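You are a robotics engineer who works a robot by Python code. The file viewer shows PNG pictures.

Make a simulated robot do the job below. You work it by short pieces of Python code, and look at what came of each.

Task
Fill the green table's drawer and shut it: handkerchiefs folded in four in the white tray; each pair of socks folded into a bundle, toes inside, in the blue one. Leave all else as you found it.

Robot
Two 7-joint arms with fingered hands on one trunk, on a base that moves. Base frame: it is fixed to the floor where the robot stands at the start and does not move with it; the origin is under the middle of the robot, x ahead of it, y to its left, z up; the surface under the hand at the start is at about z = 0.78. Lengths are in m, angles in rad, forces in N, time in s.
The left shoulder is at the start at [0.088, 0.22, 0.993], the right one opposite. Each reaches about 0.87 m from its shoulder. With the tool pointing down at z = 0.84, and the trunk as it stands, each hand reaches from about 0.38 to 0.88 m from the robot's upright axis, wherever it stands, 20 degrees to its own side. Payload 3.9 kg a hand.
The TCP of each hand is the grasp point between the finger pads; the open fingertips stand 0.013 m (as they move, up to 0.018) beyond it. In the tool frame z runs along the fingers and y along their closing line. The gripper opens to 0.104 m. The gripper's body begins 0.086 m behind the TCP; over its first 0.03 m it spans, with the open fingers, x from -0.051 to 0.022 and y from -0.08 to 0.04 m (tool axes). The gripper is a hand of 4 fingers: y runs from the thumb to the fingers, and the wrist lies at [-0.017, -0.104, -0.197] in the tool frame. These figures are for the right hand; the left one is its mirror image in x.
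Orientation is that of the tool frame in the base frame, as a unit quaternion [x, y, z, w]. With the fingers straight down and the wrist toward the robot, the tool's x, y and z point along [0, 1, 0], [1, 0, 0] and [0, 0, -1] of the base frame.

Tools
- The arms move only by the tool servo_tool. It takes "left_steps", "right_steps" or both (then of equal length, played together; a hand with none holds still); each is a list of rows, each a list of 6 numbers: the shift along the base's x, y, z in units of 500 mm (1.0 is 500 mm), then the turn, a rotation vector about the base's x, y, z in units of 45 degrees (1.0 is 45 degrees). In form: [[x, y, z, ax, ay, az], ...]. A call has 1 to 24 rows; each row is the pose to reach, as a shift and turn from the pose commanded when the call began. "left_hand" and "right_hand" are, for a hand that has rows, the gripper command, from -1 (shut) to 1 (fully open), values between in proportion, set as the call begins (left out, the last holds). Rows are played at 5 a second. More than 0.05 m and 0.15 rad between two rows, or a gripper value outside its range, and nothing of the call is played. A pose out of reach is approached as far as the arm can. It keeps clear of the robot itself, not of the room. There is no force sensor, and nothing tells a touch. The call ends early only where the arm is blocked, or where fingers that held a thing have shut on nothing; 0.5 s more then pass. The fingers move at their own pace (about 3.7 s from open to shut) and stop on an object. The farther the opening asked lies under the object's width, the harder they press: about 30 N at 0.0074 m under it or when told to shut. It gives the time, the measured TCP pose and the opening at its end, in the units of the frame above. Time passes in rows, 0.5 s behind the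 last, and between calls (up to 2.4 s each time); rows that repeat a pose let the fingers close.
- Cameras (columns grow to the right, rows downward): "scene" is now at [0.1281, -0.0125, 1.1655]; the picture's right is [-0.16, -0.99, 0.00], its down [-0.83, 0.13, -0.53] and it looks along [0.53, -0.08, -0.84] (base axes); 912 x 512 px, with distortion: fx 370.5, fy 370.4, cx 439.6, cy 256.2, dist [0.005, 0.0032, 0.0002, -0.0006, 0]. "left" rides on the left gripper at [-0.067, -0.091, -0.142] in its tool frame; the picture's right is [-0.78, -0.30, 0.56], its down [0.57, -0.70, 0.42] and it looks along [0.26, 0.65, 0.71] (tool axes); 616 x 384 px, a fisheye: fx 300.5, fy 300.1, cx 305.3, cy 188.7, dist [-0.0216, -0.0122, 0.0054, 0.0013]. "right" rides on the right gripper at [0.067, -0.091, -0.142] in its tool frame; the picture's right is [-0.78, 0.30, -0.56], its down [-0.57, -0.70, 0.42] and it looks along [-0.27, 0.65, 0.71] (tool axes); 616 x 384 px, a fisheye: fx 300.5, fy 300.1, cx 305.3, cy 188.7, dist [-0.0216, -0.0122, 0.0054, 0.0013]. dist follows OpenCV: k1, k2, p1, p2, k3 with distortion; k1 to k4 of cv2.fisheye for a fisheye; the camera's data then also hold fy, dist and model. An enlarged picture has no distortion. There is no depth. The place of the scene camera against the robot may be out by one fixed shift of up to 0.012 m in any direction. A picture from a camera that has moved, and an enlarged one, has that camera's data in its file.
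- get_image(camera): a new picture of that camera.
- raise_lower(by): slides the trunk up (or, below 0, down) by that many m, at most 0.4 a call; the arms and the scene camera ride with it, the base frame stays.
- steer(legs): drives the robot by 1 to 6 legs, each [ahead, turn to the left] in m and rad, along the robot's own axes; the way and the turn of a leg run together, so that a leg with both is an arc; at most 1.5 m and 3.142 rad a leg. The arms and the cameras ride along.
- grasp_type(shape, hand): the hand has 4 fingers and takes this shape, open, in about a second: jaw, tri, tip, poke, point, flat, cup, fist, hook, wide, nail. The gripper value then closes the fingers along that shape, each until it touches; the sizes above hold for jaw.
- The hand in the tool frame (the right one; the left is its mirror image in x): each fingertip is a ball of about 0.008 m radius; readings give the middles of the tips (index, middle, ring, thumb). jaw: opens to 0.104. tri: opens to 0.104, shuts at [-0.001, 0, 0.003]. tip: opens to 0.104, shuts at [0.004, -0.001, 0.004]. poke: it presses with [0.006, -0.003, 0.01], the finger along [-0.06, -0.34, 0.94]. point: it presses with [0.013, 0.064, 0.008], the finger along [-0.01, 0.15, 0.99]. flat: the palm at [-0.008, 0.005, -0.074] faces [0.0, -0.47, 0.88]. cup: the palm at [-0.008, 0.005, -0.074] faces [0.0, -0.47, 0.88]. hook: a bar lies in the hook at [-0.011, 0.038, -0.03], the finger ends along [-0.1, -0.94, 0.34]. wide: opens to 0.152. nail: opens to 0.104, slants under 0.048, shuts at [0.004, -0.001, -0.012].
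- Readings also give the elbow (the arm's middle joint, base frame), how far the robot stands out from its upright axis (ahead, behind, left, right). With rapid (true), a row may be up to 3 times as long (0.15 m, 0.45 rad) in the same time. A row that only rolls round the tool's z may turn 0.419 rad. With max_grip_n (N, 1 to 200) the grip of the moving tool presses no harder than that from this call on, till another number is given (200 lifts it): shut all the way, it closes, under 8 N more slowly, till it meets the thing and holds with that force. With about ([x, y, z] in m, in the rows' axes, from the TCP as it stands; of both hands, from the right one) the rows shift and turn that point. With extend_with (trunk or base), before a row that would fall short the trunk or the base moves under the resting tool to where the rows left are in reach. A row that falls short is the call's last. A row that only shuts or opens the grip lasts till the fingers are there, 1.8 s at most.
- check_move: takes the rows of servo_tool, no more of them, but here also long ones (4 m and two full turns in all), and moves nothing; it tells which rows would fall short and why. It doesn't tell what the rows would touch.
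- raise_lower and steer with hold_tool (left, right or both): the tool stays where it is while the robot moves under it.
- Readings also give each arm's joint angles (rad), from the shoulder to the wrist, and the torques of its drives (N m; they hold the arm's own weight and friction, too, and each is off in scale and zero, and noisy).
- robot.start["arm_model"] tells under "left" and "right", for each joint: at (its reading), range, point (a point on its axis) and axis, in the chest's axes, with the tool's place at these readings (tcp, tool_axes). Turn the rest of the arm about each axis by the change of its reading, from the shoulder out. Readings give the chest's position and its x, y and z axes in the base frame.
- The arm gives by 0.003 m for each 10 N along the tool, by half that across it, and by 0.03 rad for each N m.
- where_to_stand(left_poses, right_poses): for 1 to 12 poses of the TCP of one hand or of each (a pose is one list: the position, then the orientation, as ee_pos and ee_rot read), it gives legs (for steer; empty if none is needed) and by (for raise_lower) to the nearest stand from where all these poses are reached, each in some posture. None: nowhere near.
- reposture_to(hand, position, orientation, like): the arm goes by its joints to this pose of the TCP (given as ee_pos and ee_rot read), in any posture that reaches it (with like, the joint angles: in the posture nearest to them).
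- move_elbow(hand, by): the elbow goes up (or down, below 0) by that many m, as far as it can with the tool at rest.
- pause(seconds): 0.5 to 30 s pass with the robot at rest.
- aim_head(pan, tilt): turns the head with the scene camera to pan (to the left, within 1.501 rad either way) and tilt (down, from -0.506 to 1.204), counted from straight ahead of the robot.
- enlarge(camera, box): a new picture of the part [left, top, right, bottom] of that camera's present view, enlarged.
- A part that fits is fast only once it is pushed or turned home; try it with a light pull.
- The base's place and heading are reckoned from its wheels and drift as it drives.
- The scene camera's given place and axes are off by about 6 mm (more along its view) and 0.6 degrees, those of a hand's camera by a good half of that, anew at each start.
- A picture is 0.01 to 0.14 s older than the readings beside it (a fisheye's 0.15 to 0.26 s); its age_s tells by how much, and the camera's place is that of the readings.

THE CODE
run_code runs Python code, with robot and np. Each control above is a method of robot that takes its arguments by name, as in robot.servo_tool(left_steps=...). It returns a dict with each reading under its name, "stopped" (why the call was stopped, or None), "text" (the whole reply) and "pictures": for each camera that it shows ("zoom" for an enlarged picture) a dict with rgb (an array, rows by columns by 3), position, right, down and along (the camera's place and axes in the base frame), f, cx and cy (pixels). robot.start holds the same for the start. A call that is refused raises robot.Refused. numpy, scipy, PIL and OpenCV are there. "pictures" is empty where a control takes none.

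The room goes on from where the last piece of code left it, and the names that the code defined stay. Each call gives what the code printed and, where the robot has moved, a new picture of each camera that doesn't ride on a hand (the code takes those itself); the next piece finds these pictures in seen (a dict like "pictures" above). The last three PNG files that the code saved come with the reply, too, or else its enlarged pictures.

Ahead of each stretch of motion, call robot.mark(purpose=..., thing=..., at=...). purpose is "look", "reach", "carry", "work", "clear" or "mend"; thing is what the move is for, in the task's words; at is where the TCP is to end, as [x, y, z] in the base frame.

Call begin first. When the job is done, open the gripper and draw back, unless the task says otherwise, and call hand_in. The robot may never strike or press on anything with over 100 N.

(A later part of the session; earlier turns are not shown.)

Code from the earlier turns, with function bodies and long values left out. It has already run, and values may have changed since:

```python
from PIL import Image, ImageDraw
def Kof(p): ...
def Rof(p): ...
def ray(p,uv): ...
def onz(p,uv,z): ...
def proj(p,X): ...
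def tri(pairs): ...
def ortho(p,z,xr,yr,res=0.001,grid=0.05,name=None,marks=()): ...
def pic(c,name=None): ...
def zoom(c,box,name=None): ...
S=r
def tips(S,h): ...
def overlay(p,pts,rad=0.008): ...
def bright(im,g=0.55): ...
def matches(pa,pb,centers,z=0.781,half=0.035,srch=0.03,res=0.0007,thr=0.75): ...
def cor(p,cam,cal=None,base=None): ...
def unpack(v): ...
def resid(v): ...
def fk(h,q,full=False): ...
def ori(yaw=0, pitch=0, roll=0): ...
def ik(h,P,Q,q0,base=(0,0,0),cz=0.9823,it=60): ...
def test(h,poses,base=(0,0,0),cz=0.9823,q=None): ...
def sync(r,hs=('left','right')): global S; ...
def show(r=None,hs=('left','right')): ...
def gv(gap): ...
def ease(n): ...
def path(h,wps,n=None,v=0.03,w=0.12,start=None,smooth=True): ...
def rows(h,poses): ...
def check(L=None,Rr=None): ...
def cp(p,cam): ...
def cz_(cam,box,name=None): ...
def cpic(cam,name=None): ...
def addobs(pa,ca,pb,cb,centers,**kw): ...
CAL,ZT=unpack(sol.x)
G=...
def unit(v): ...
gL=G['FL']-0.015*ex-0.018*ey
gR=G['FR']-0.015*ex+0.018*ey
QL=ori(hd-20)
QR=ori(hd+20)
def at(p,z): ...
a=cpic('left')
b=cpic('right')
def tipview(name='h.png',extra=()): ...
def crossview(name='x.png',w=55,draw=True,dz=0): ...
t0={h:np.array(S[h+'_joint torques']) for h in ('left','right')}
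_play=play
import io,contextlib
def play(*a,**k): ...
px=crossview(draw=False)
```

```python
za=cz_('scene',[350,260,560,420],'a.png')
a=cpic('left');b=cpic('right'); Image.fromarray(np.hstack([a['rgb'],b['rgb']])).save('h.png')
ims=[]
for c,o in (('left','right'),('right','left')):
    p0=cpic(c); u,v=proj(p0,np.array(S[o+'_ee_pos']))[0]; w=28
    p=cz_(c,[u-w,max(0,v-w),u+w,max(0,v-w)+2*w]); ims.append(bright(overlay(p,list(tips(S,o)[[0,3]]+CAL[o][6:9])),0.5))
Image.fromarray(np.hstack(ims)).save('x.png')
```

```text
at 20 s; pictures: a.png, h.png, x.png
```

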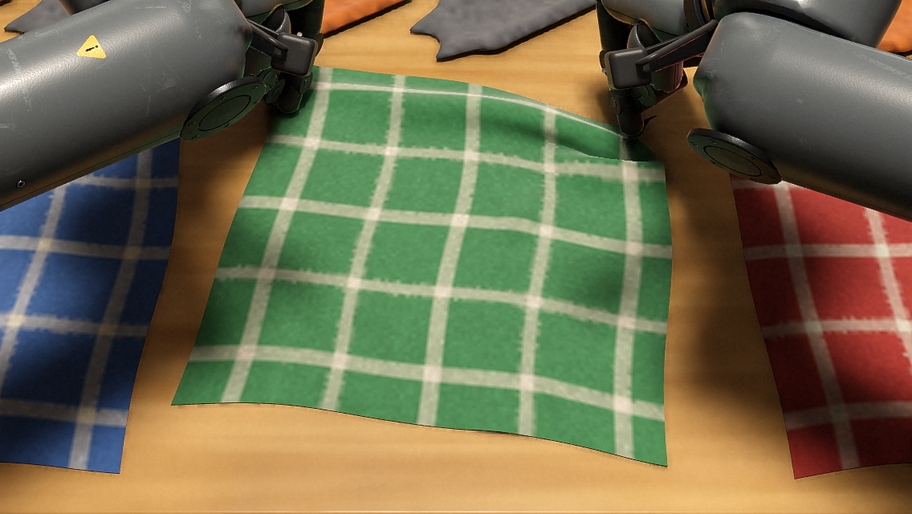

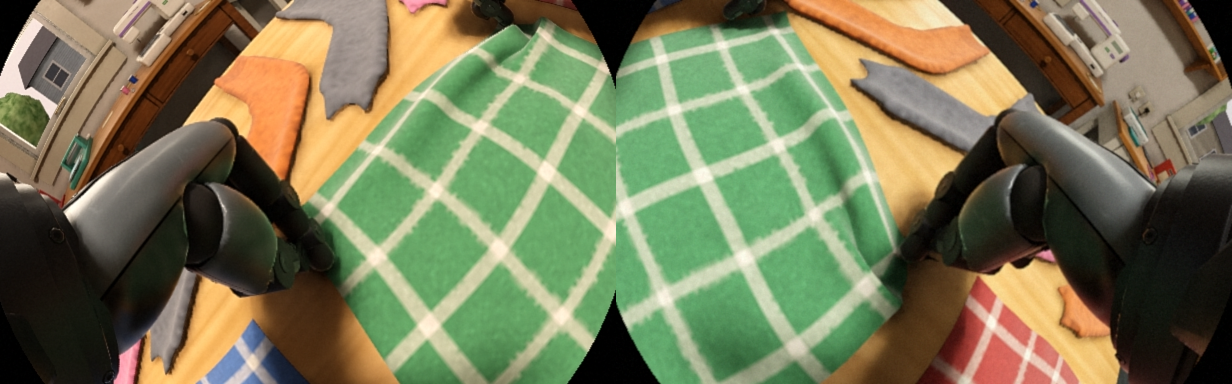

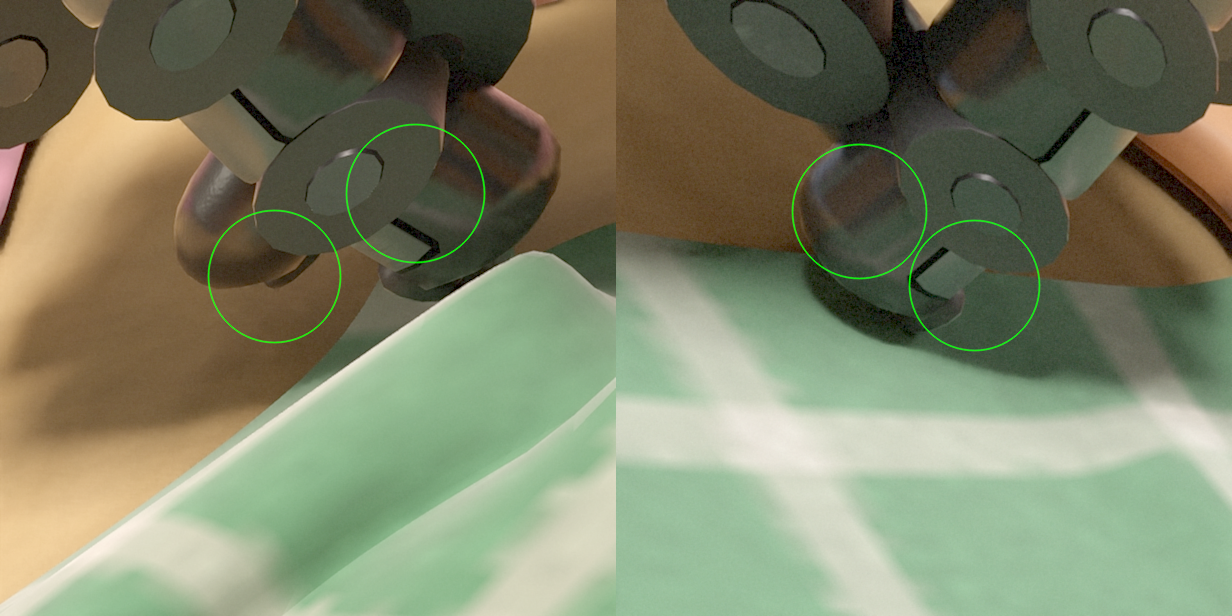

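```python
r=robot.get_image(camera='scene'); print(r['text'])
_=ortho(cp(r['pictures']['scene'],'scene'),ZT,(0.38,0.8),(-0.3,0.15),0.0006,name='o.png',marks=list(G.values()))
```

```text
taken
at 22 s; pictures: o.png
```

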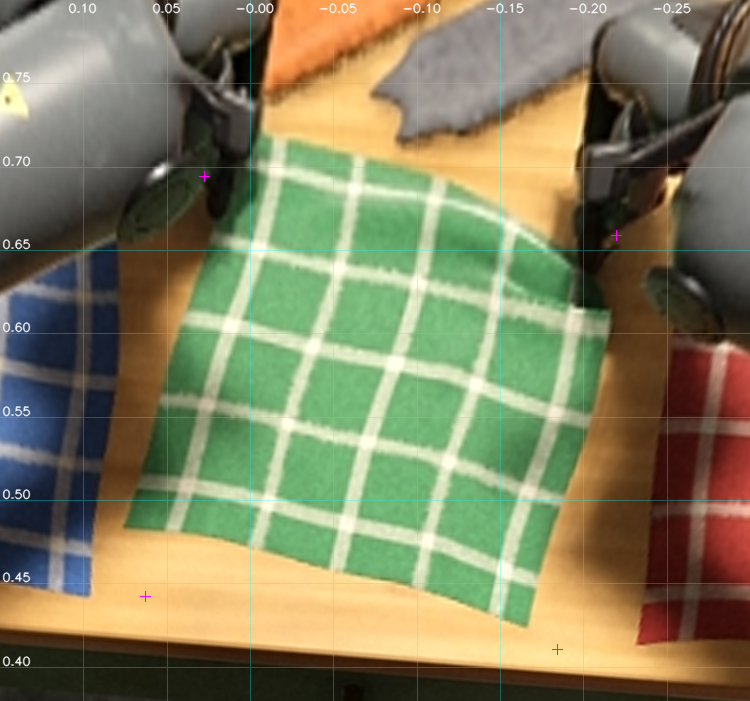

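```python
robot.mark(purpose='work',thing='green handkerchief: lift the far corners',at=at(gL,0.815).tolist())
play(path('left',[(at(gL,0.815),QL)],n=4),path('right',[(at(gR,0.82),QR)],n=4))
ps=tipview(); px=crossview(draw=True)
```

```text
t 23.9 stopped: None base [0.0004, 0.003, 0.001] cz 1.1324
left [0.6772, 0.0126, 0.815] err [-0.1  0.5  0. ] ang 0.005 gap 0.0013 q [ 1.02  0.59 -1.12  1.45  0.8  -0.95  0.64] 
   tips [[-0.0067, 0.0008, 0.0001], [0.011, -0.0028, -0.0516], [0.0301, -0.0064, -0.0597], [0.0061, -0.0076, 0.0032]] tipz [0.8149 0.8666 0.8748 0.8118]
right [0.6471, -0.2004, 0.82] err [ 0.3 -0.7  0. ] ang 0.007 gap 0.0 q [ 0.82  1.06 -1.05  1.78  0.78 -0.91  0.84] 
   tips [[0.0059, -0.0073, -0.0005], [-0.0112, 0.0017, -0.0562], [-0.0305, -0.0041, -0.0659], [-0.0048, 0.0026, -0.0011]] tipz [0.8204 0.8762 0.886  0.8211]
at 24 s; pictures: scene, h.png, x.png
```

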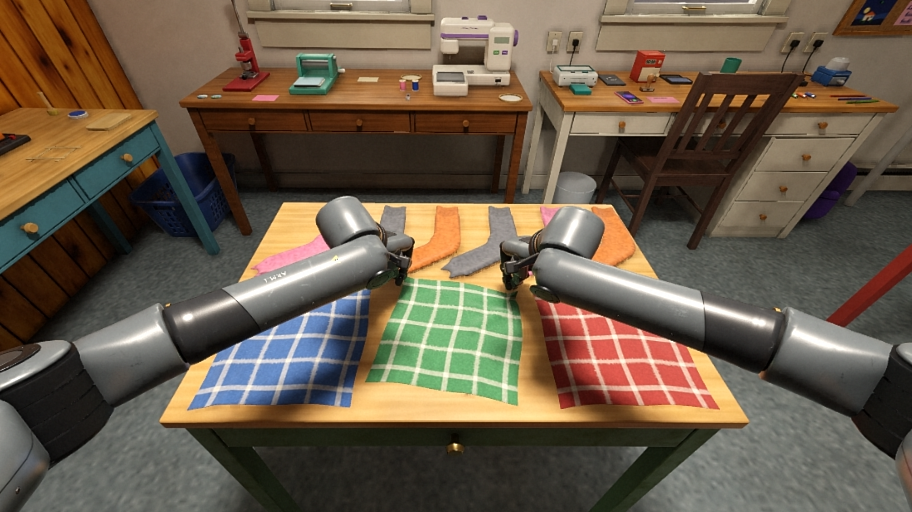

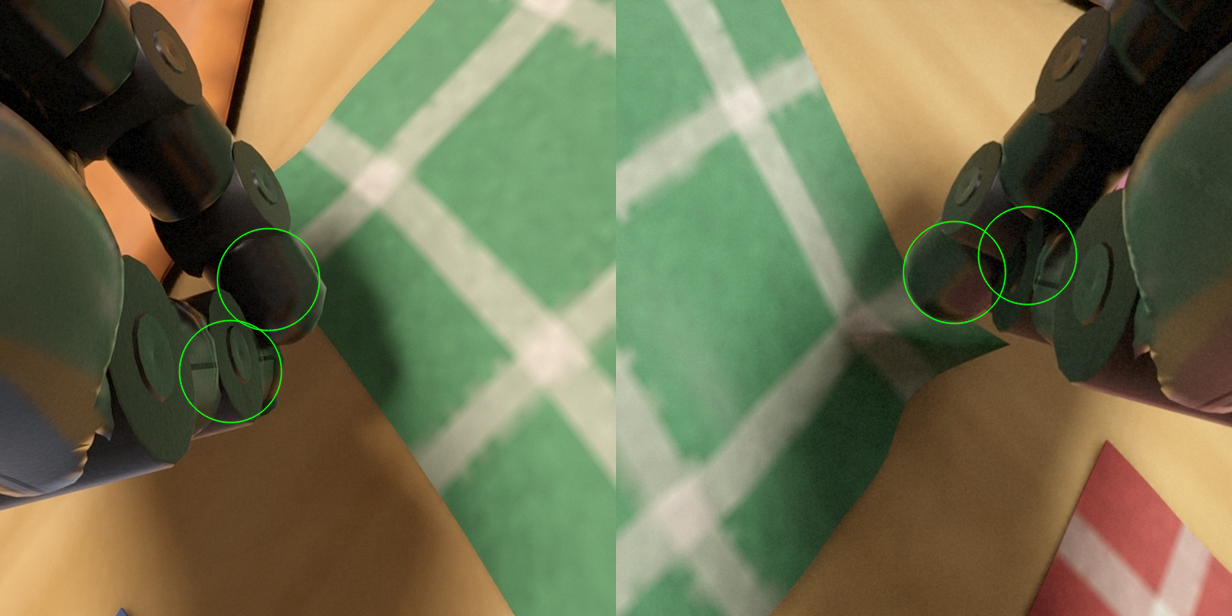

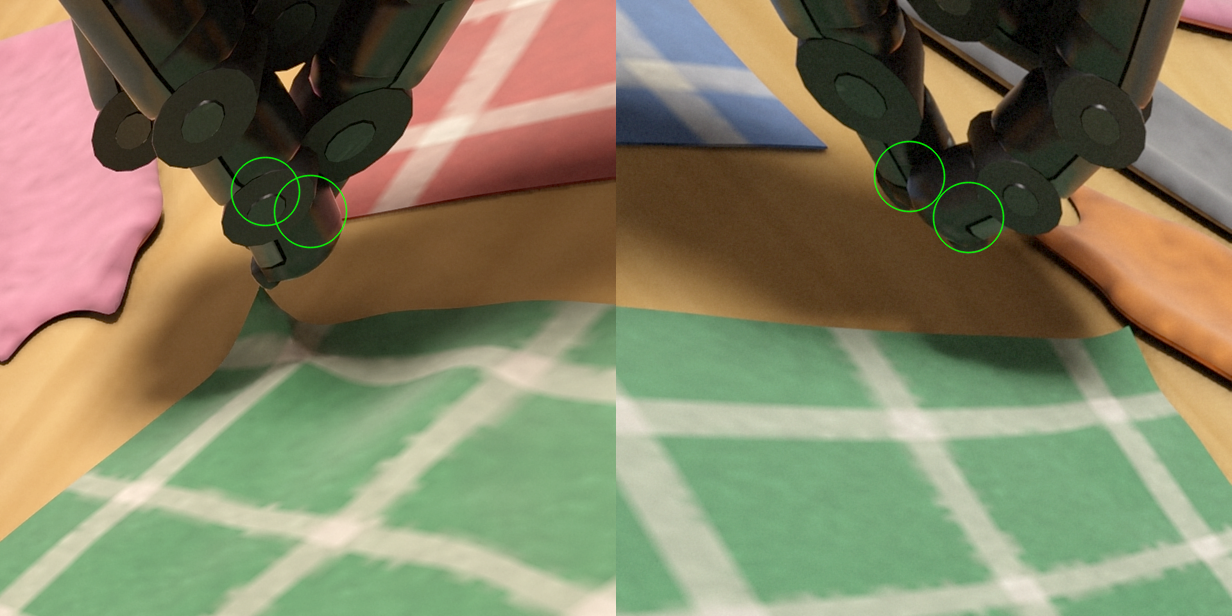

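```python
print('FR',tri([(ps[1],(392,346)),(px[0],(261,286))]), 'right tips',tips(S,'right')[[0,3]])
za=cz_('scene',[470,260,550,320],'a.png'); zb=cz_('scene',[370,250,450,310],'b.png')
print('FL on table',onz(px[1],(1130-616,327),ZT+.001),'left tips',tips(S,'left')[[0,3]])
for uv in [(303,358),(510,368),(333,527)]: print(onz(px[0],uv,ZT+.001))
print(tri([(ps[1],(855-616,322)),(px[0],(303,358))]), tri([(ps[1],(693-616,517)),(px[0],(510,368))]),tri([(ps[1],(742-616,104)),(px[0],(133,494))]))
```

```text
FR (array([ 0.659 , -0.2255,  0.783 ]), [0.0012767657732970425, 0.0012767657732968563]) right tips [[ 0.6387 -0.1961  0.8204]
 [ 0.6506 -0.2046  0.8211]]
FL on table [0.7262 0.0102 0.7786] left tips [[0.6748 0.0063 0.8149]
 [0.6734 0.0216 0.8118]]
[ 0.6389 -0.2019  0.7786]
[ 0.5989 -0.1955  0.7786]
[ 0.6126 -0.1495  0.7786]
(array([ 0.6389, -0.1977,  0.7835]), [0.0018020164866178875, 0.0018020164866181076]) (array([ 0.5994, -0.1972,  0.7771]), [0.0002131146412018836, 0.00021311464120157917]) (array([ 0.6599, -0.1561,  0.7784]), [0.0008782829686424378, 0.0008782829686423542])
at 24 s; pictures: a.png, b.png
```

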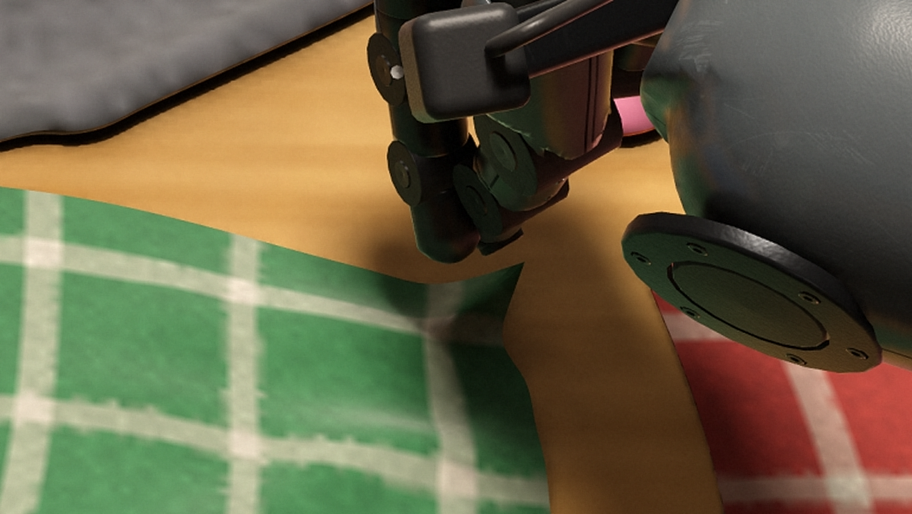

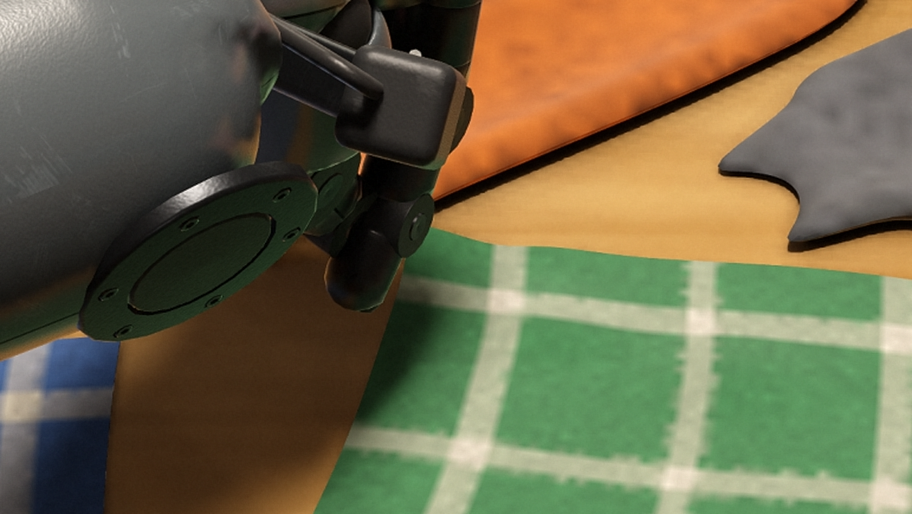

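```python
robot.mark(purpose='mend',thing='green handkerchief: grip the far corners anew',at=[0.69,-0.01,0.815])
r=robot.grasp_type(shape='tri',hand='left'); r=robot.grasp_type(shape='tri',hand='right'); S=r; show()
a=cpic('left');b=cpic('right');c=cpic('scene')
o1=ortho(a,ZT+.001,(0.58,0.78),(-0.28,0.08),0.0005,grid=0.02,name='a.png');o2=ortho(b,ZT+.001,(0.58,0.78),(-0.28,0.08),0.0005,grid=0.02,name='b.png')
_=ortho(c,ZT+.001,(0.38,0.8),(-0.3,0.15),0.0006,name='o.png')
```

```text
t 26.3 stopped: None base [0.0004, 0.003, 0.001] cz 1.1324
left [0.6773, 0.0126, 0.8149] err [ 0.   0.5 -0.1] ang 0.005 gap 0.0922 q [ 1.02  0.59 -1.12  1.45  0.8  -0.95  0.64] 
   tips [[-0.0119, 0.0578, 0.0027], [0.0105, 0.0602, 0.0034], [0.0298, -0.0064, -0.0536], [0.0, -0.059, 0.001]] tipz [0.812  0.8114 0.8686 0.814 ]
right [0.6472, -0.2002, 0.8198] err [ 0.4 -0.5 -0.2] ang 0.004 gap 0.0961 q [ 0.82  1.06 -1.05  1.78  0.78 -0.91  0.84] 
   tips [[0.012, 0.0594, 0.003], [-0.0106, 0.0549, 0.0059], [-0.0298, -0.0075, -0.0531], [-0.0045, -0.0582, 0.001]] tipz [0.8169 0.8141 0.873  0.8187]
at 27 s; pictures: scene, a.png, b.png, o.png
```

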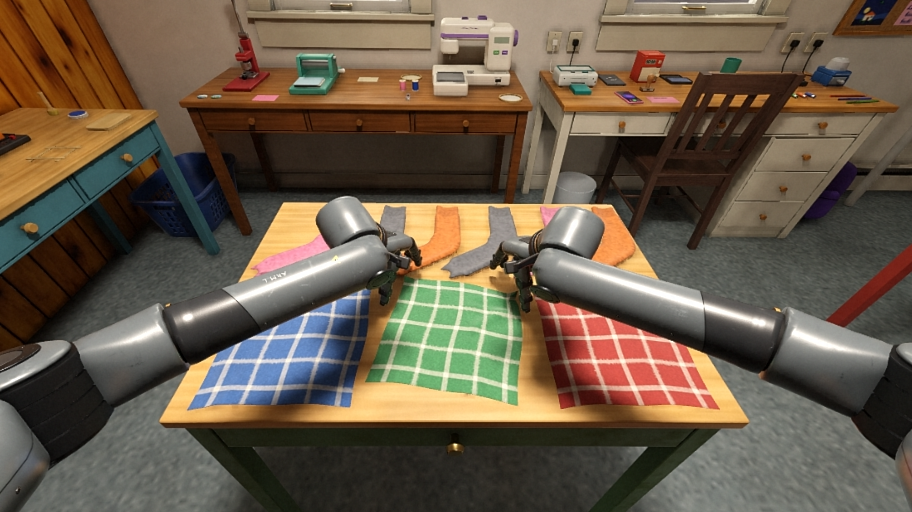

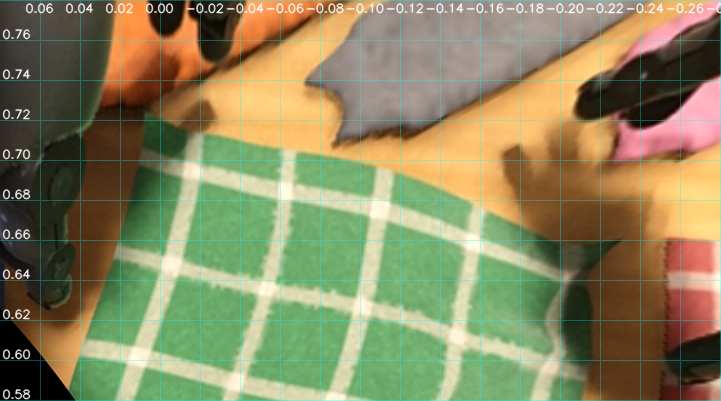

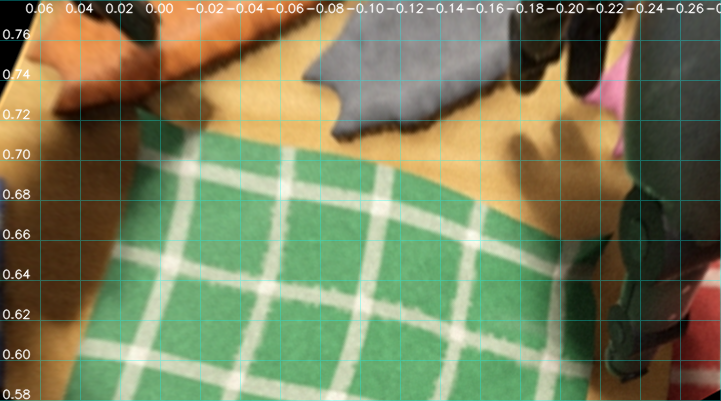

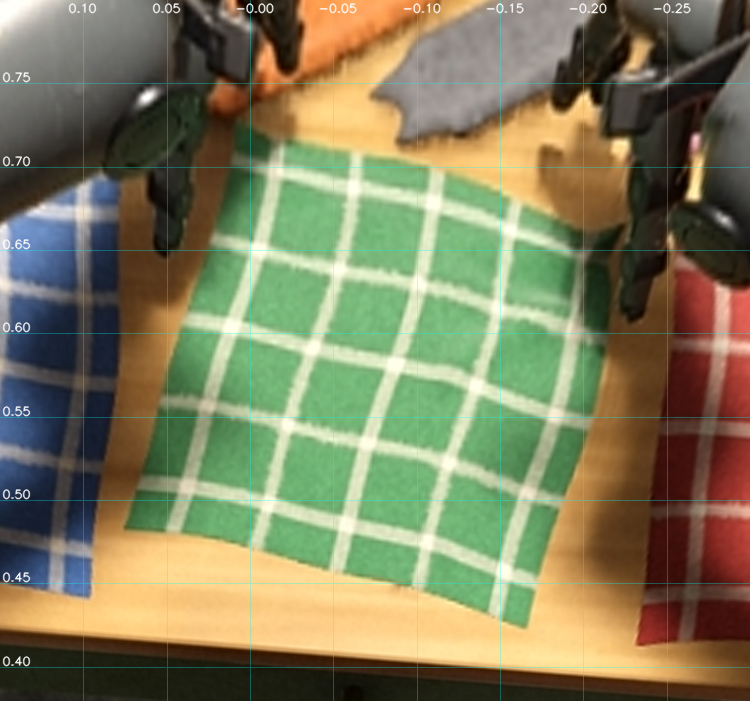

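```python
gL=np.array([0.683,-0.005,0]); gR=np.array([0.631,-0.194,0])
QL=ori(-22,1); QR=ori(-7,1)
robot.mark(purpose='mend',thing='green handkerchief: grip the far corners anew',at=at(gL,0.786).tolist())
L=path('left',[(at(gL,0.812),QL)],n=9); Rr=path('right',[(at(gR,0.817),QR)],n=9)
L+=path('left',[(at(gL,0.786),QL)],n=5,start=L[-1]); Rr+=path('right',[(at(gR,0.792),QR)],n=5,start=Rr[-1])
play(L,Rr,gl=0.04,gr=0.04,max_grip_n=12)
ps=tipview(); px=crossview(draw=False)
```

```text
t 30.1 stopped: None base [0.0004, 0.003, 0.001] cz 1.1322
left [0.6831, -0.0045, 0.7883] err [0.1 0.5 2.3] ang 0.002 gap 0.04 q [ 0.99  0.49 -1.14  1.36  0.65 -0.94  0.78] 
   tips [[-0.0091, 0.0268, 0.004], [0.0107, 0.0277, 0.0042], [0.0299, -0.0076, -0.0533], [0.0004, -0.0289, 0.0014]] tipz [0.7848 0.7846 0.8414 0.7864]
right [0.6305, -0.1939, 0.7949] err [-0.5  0.1  2.9] ang 0.007 gap 0.0401 q [ 0.75  0.99 -1.07  1.81  0.5  -1.1   1.26] 
   tips [[0.0091, 0.0267, 0.0035], [-0.0111, 0.0275, 0.0038], [-0.0298, -0.0075, -0.0531], [0.0003, -0.0291, 0.0029]] tipz [0.792  0.7916 0.8477 0.7914]
at 30 s; pictures: scene, h.png, x.png
```

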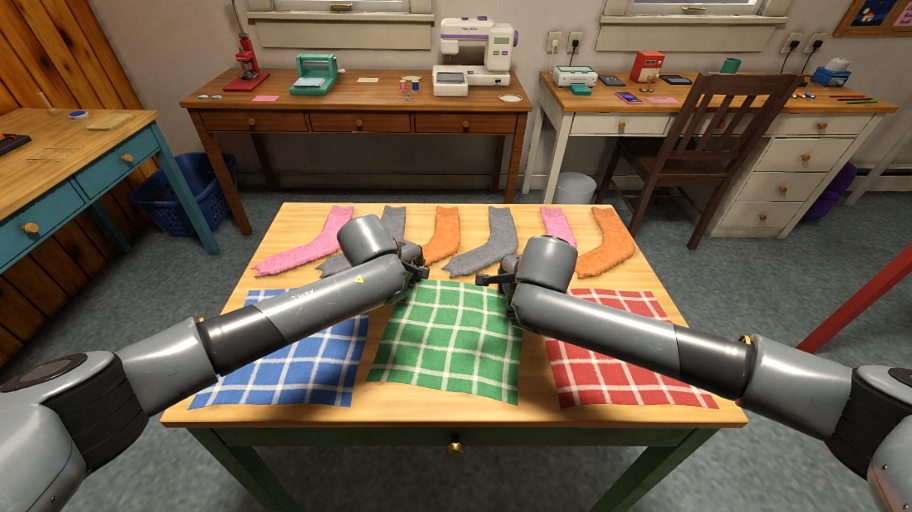

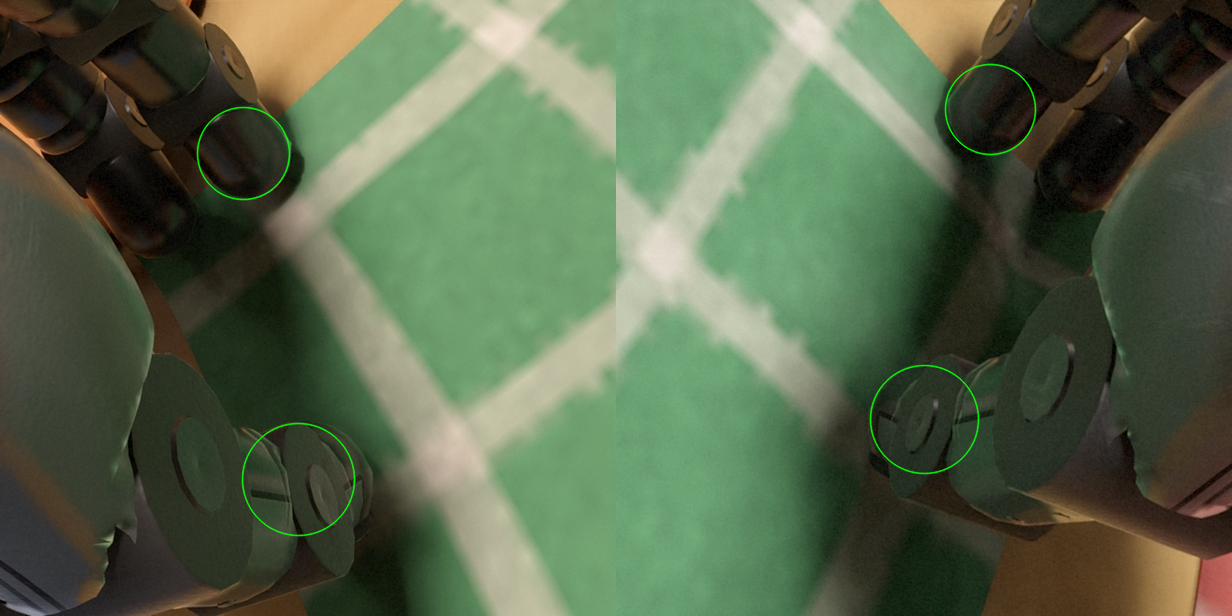

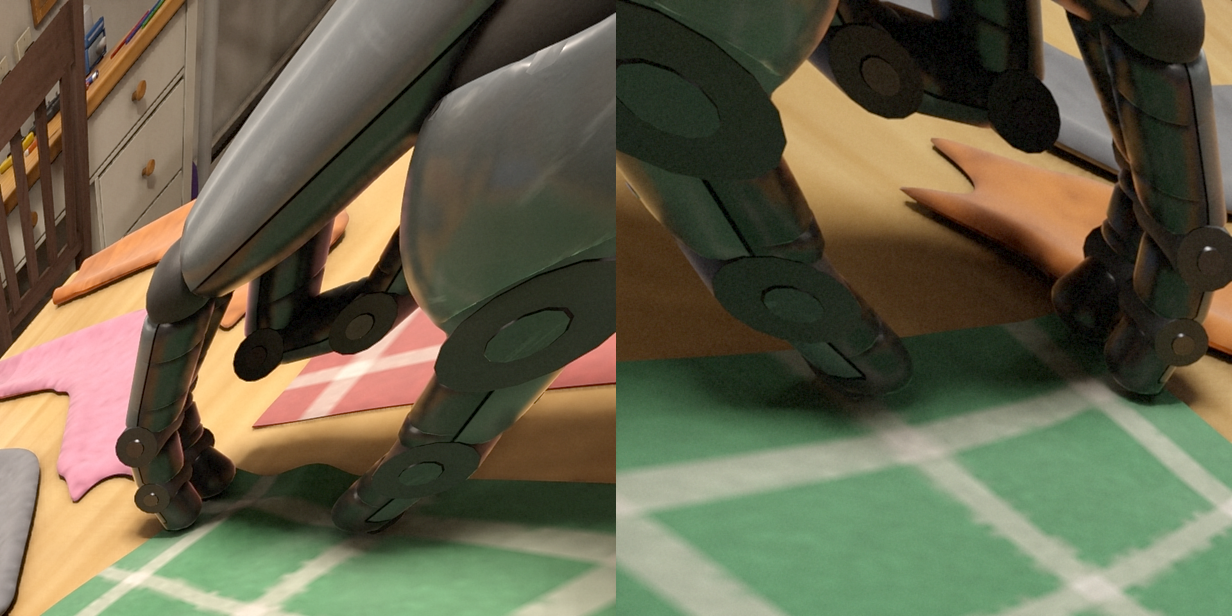

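```python
robot.mark(purpose='work',thing='green handkerchief: pinch the far corners',at=at(gL,0.785).tolist())
play([(at(gL,0.785),QL)]*4,[(at(gR,0.7915),QR)]*4,gl=0.016,gr=0.016)
ps=tipview(); px=crossview(draw=False)
```

```text
t 31.3 stopped: None base [0.0004, 0.003, 0.001] cz 1.1318
left [0.6831, -0.0048, 0.7872] err [0.1 0.2 2.2] ang 0.001 gap 0.0126 q [ 0.99  0.49 -1.14  1.36  0.65 -0.94  0.78] 
   tips [[-0.008, 0.0117, 0.0038], [0.0102, 0.0126, 0.0024], [0.0301, -0.0074, -0.0553], [0.0006, -0.0105, 0.0017]] tipz [0.7836 0.785  0.8424 0.7853]
right [0.6304, -0.1936, 0.7929] err [-0.6  0.4  1.4] ang 0.010 gap 0.0153 q [ 0.74  0.99 -1.07  1.81  0.5  -1.1   1.27] 
   tips [[0.0084, 0.0116, 0.0023], [-0.0108, 0.0117, 0.0015], [-0.0303, -0.0066, -0.0597], [0.0019, -0.0045, -0.0013]] tipz [0.7909 0.7916 0.8522 0.7941]
at 32 s; pictures: scene, h.png, x.png
```

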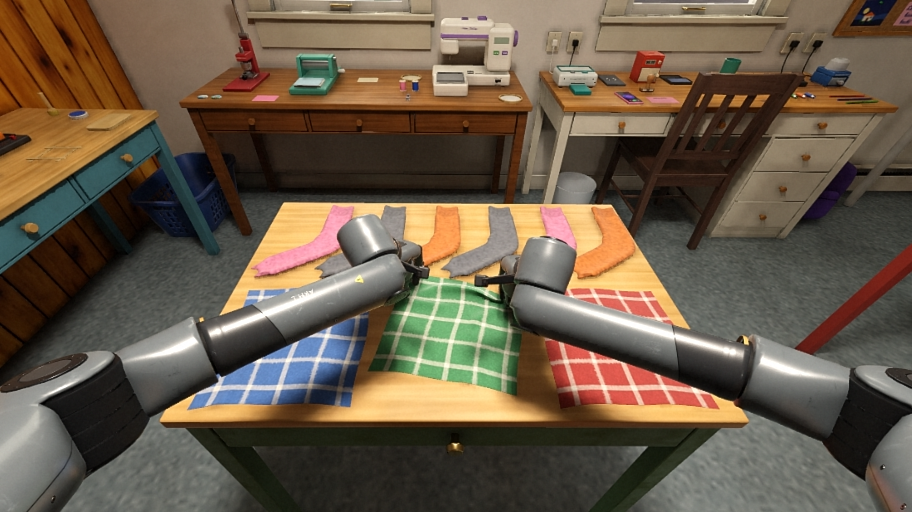

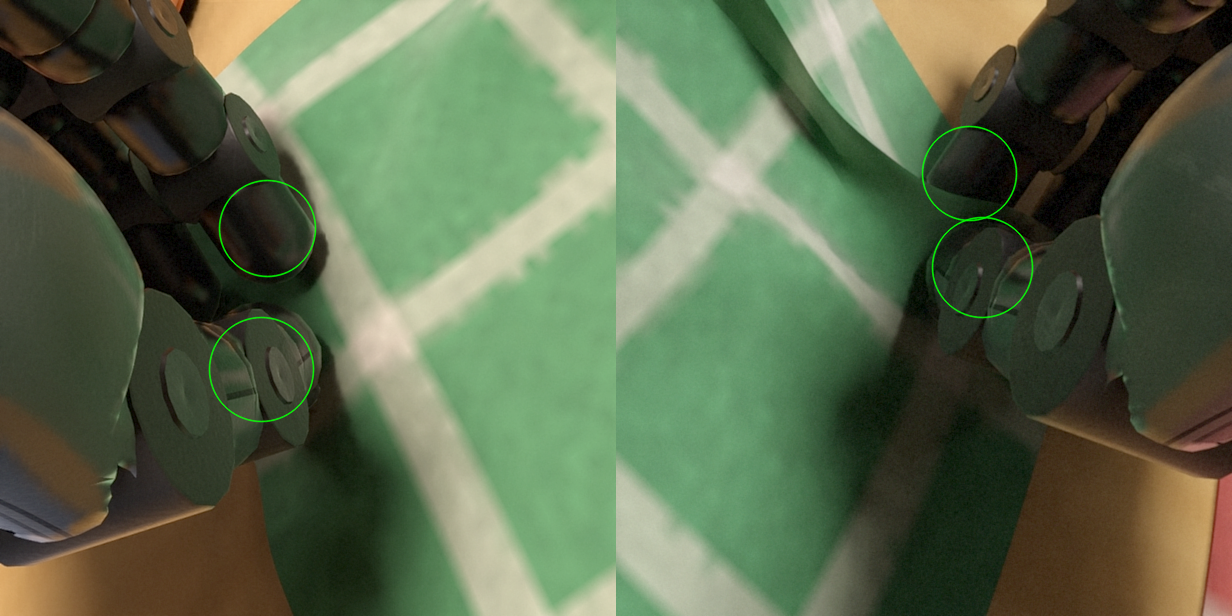

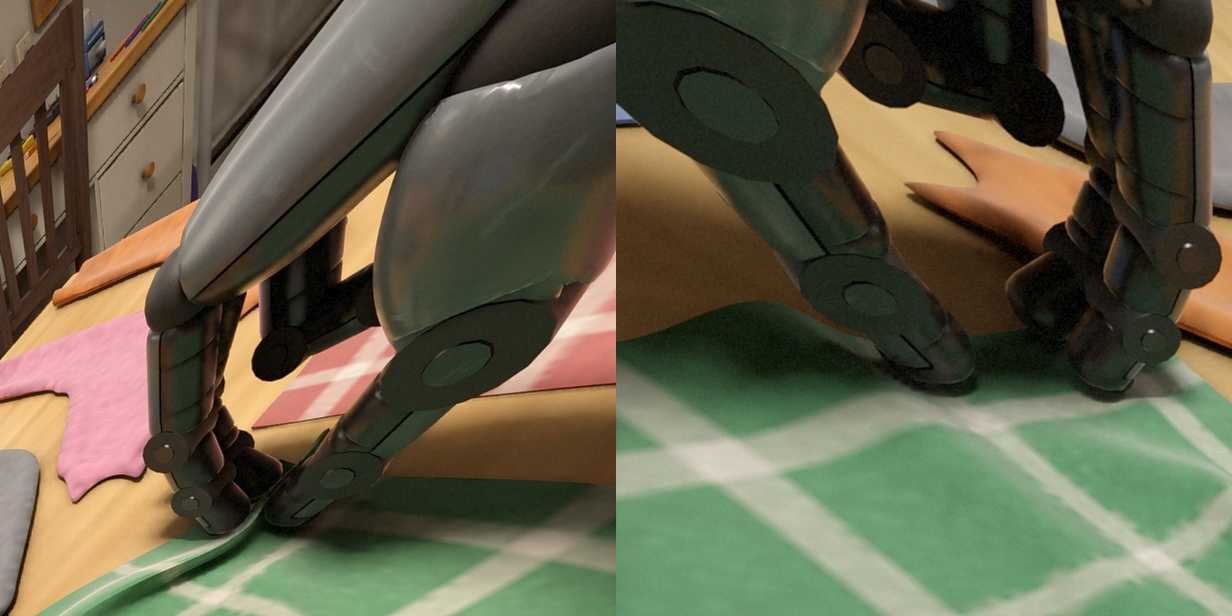

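```python
a=cpic('left');b=cpic('right');c=cpic('scene')
o1=ortho(a,ZT+.001,(0.56,0.78),(-0.28,0.08),0.0005,grid=0.02,name='a.png',marks=tips(S,'left')[[0,1,3]]);o2=ortho(b,ZT+.001,(0.56,0.78),(-0.28,0.08),0.0005,grid=0.02,name='b.png',marks=tips(S,'left')[[0,1,3]])
p1=cz_('left',[380,0,560,140]); p2=cz_('right',[120,30,330,290])
Image.fromarray(np.hstack([bright(p1['rgb'],.7),bright(p2['rgb'],.7)])).save('h.png')
```

```text
at 32 s; pictures: a.png, b.png, h.png
```

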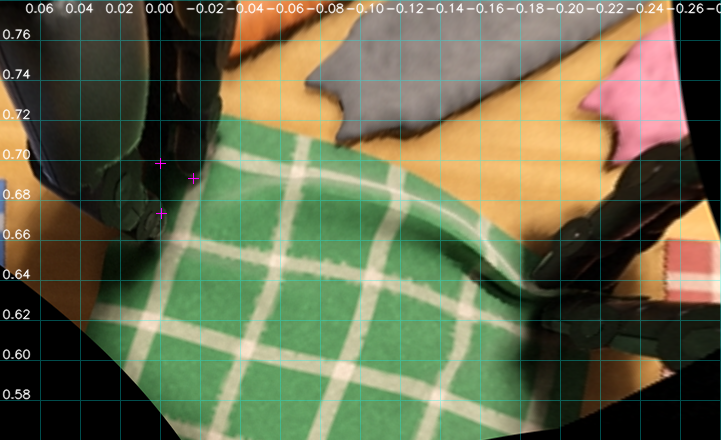

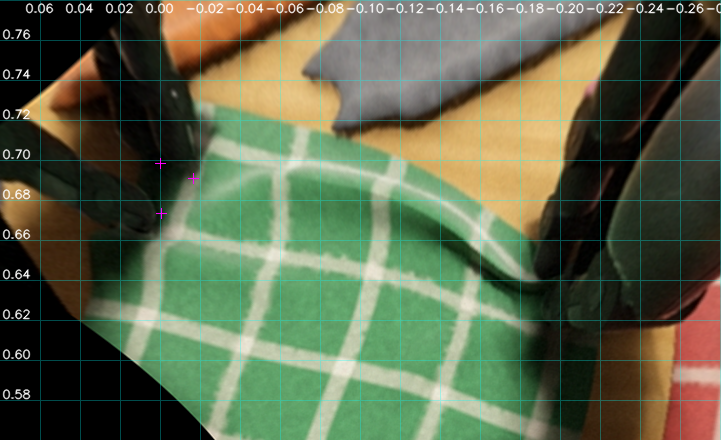

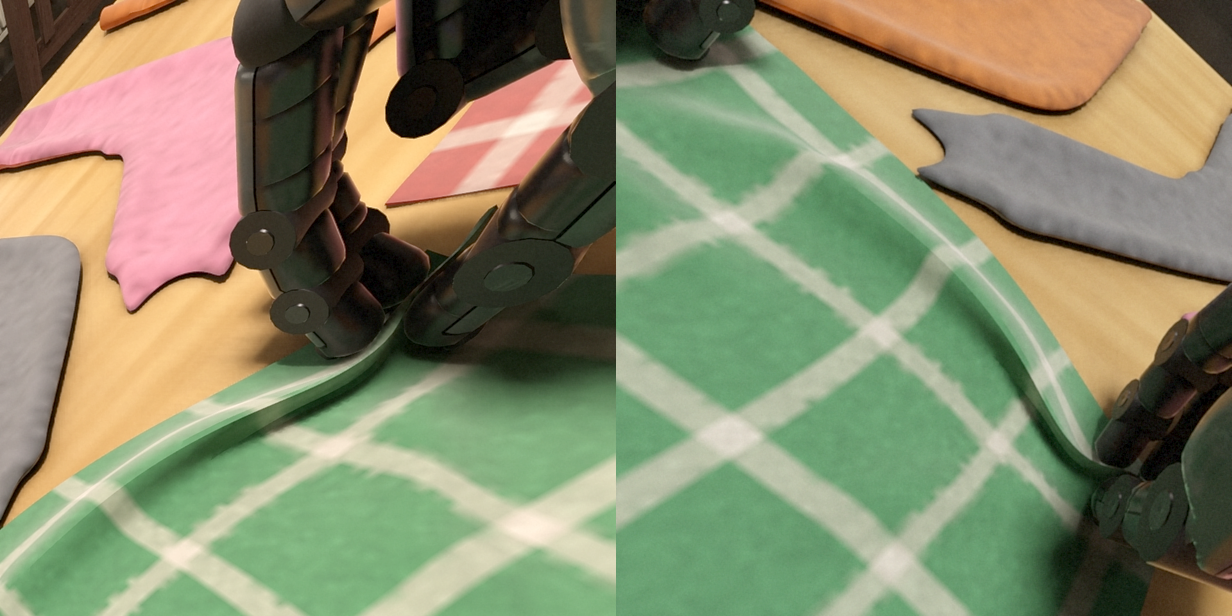

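```python
robot.mark(purpose='mend',thing='green handkerchief: grip the far left corner anew',at=[0.692,-0.016,0.803])
L=path('left',[(at(gL,0.797),QL),(np.array([0.692,-0.016,0.803]),QL)],n=7)
play(L,[(at(gR,0.7925),QR)]*7,gl=0.054,gr=0.0)
a=cpic('left');b=cpic('right');c=cpic('scene')
o1=ortho(a,ZT+.001,(0.6,0.78),(-0.16,0.08),0.0004,grid=0.02,name='a.png',marks=tips(S,'left')[[0,1,3]]+CAL['left'][6:9]);o2=ortho(b,ZT+.001,(0.6,0.78),(-0.16,0.08),0.0004,grid=0.02,name='b.png',marks=tips(S,'left')[[0,1,3]]+CAL['left'][6:9])
px=crossview(draw=False)
```

```text
t 33.7 stopped: None base [0.0004, 0.003, 0.001] cz 1.1319
left [0.6919, -0.0155, 0.8032] err [-0.1  0.5  0.2] ang 0.003 gap 0.0533 q [ 1.03  0.46 -1.13  1.32  0.68 -0.96  0.77] 
   tips [[-0.011, 0.0342, 0.0032], [0.0114, 0.034, 0.0042], [0.0297, -0.0071, -0.0541], [0.0011, -0.035, 0.0035]] tipz [0.8005 0.7995 0.8572 0.7992]
right [0.6312, -0.1941, 0.7936] err [ 0.2 -0.1  1.1] ang 0.007 gap 0.0074 q [ 0.75  0.98 -1.07  1.81  0.5  -1.11  1.26] 
   tips [[0.0078, 0.0088, 0.0029], [-0.0109, 0.0061, 0.002], [-0.0302, -0.0043, -0.0644], [0.0006, -0.0058, 0.001]] tipz [0.7909 0.7917 0.858  0.7925]
at 34 s; pictures: scene, a.png, b.png, x.png
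```

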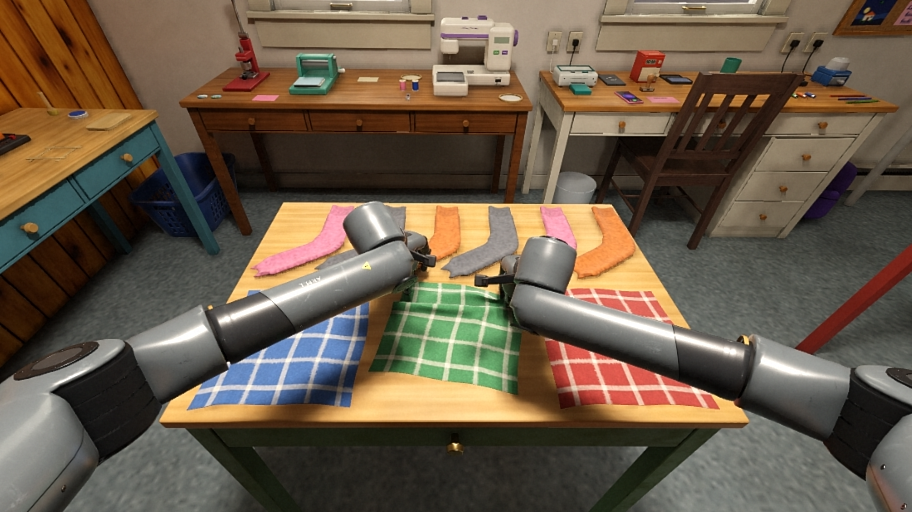

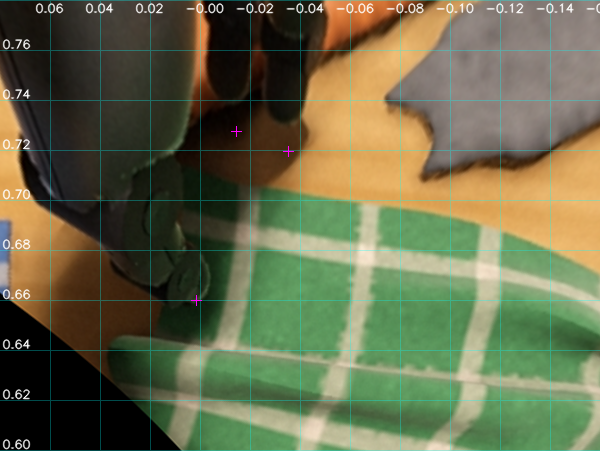

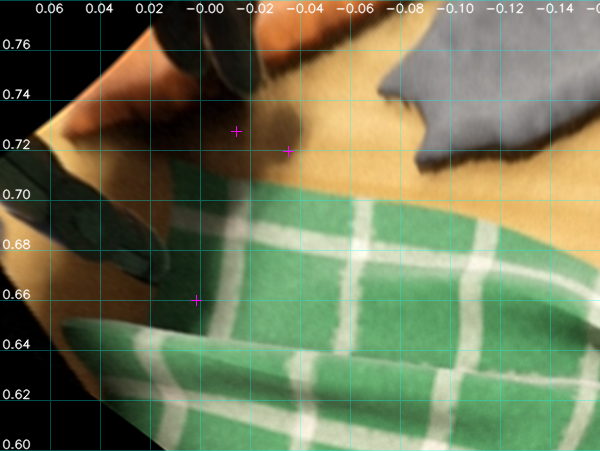

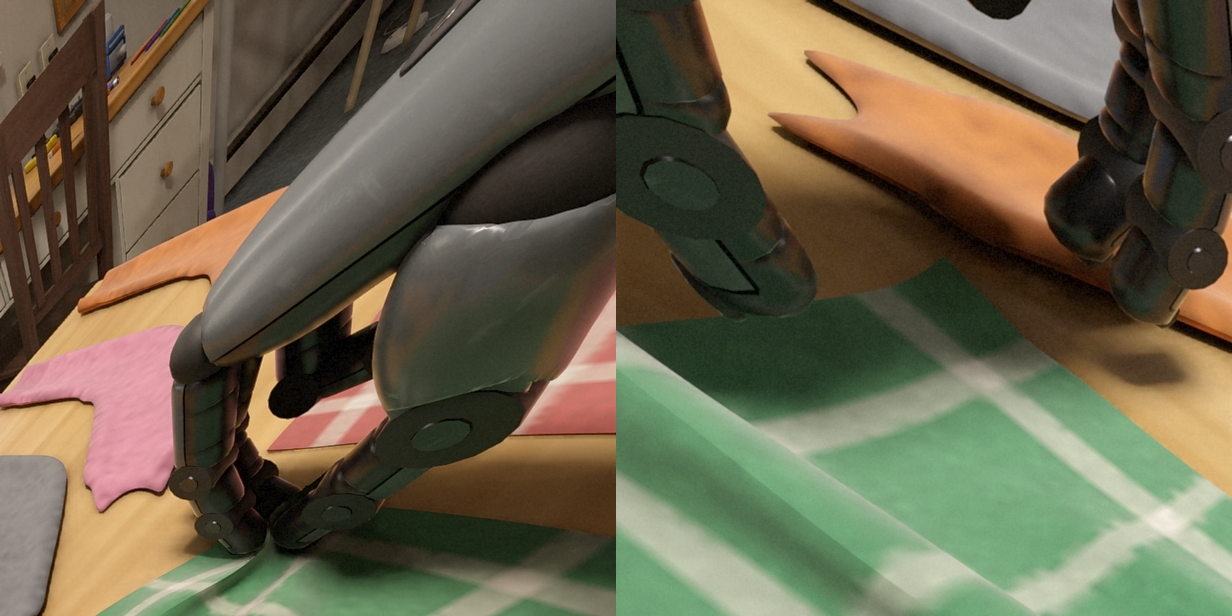

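```python
p0=cpic('left'); u,v=proj(p0,np.array(S['right_ee_pos']))[0]; print(u,v)
p1=cz_('left',[u-35,0,u+35,70]); p2=cz_('right',[230,190,360,320])
Image.fromarray(np.hstack([bright(p1['rgb'],.5),bright(p2['rgb'],.5)])).save('x.png')
a=cpic('left');b=cpic('right'); Image.fromarray(np.hstack([a['rgb'],b['rgb']])).save('h.png')
za=cz_('scene',[350,260,560,420],'a.png')
```

```text
539.7779795266597 74.86666076040319
at 34 s; pictures: x.png, h.png, a.png
```

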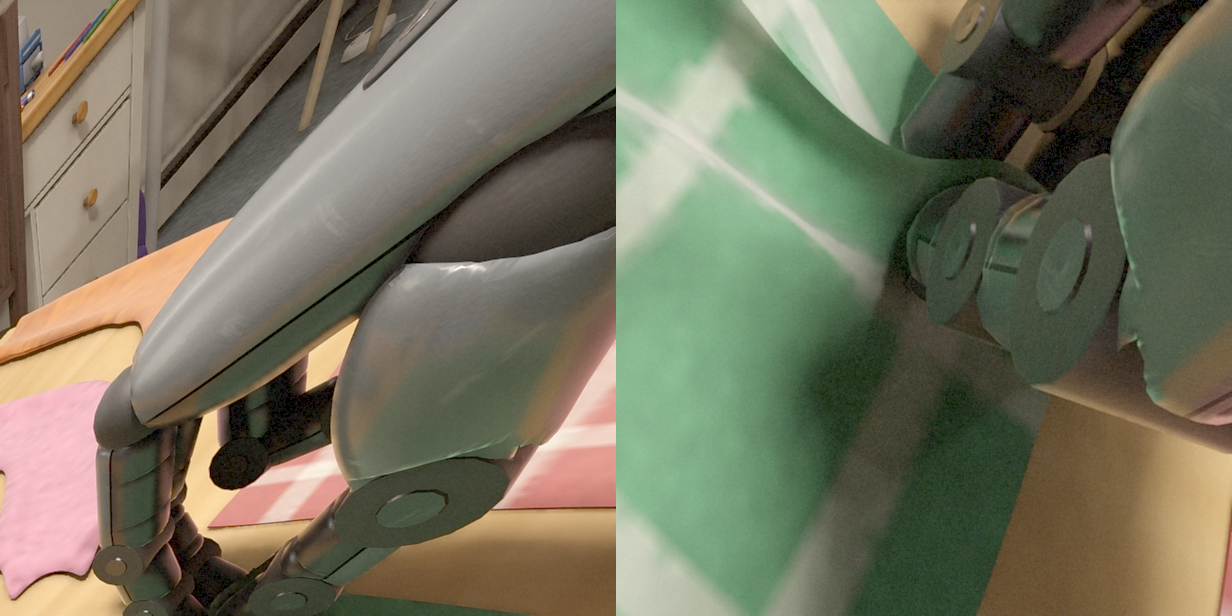

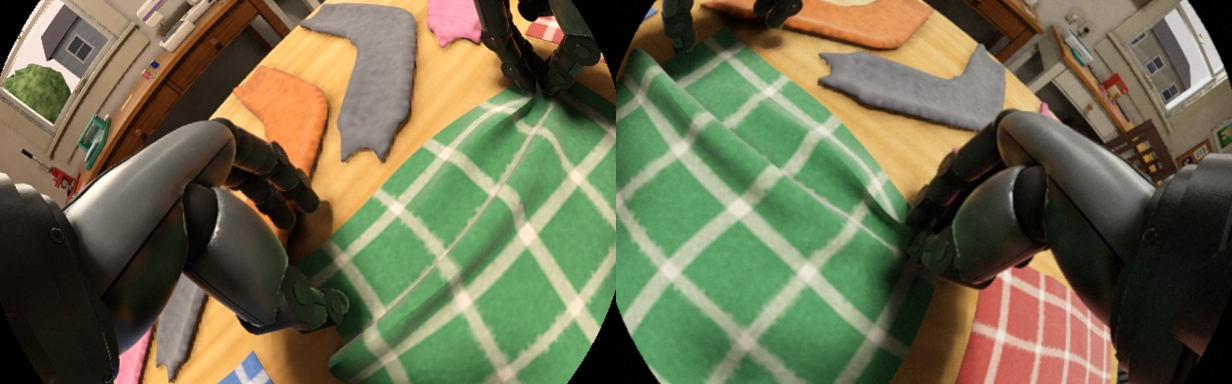

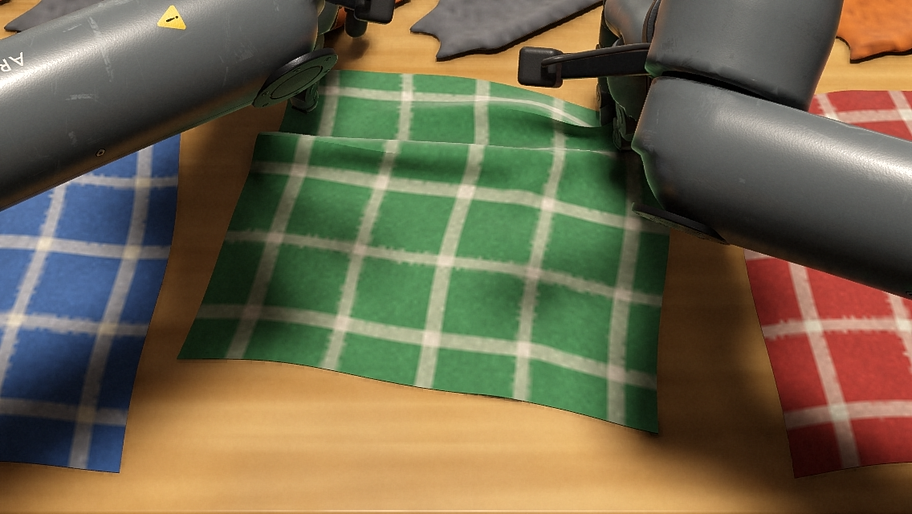

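```python
gL=np.array([0.678,-0.008,0]); QL=ori(-14,1)
robot.mark(purpose='mend',thing='green handkerchief: grip the far left corner anew',at=at(gL,0.785).tolist())
L=path('left',[(np.array([0.687,-0.013,0.812]),ori(-19,1)),(at(gL,0.808),QL),(at(gL,0.785),QL)],n=8)
play(L,None)
a=cpic('left');b=cpic('right')
o1=ortho(a,ZT+.001,(0.6,0.78),(-0.16,0.08),0.0004,grid=0.02,name='a.png',marks=tips(S,'left')[[0,1,3]]+CAL['left'][6:9])
def crossview(name='x.png',w=55,draw=False,dz=0):
    ims=[];ps=[]
    for c,o in (('left','right'),('right','left')):
        p0=cpic(c); u,v=proj(p0,np.array(S[o+'_ee_pos'])+[0,0,dz])[0]
        u=np.clip(u,w,616-w); v=np.clip(v,w,384-w)
        p=cz_(c,[u-w,v-w,u+w,v+w]); ps.append(p)
        ims.append(bright(overlay(p,list(tips(S,o)[[0,3]]+CAL[o][6:9]) if draw else []),0.6))
    Image.fromarray(np.hstack(ims)).save(name); return ps
px=crossview(); ps=tipview()
```

```text
t 35.7 stopped: None base [0.0004, 0.003, 0.001] cz 1.1313
left [0.6777, -0.0081, 0.7882] err [-0.3 -0.1  3.2] ang 0.005 gap 0.0531 q [ 0.98  0.47 -1.14  1.38  0.55 -1.02  0.96] 
   tips [[-0.011, 0.0342, 0.0032], [0.0114, 0.034, 0.0042], [0.0297, -0.0071, -0.0541], [0.0011, -0.035, 0.0035]] tipz [0.7857 0.7847 0.8421 0.784 ]
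at 36 s; pictures: scene, a.png, x.png, h.png
```

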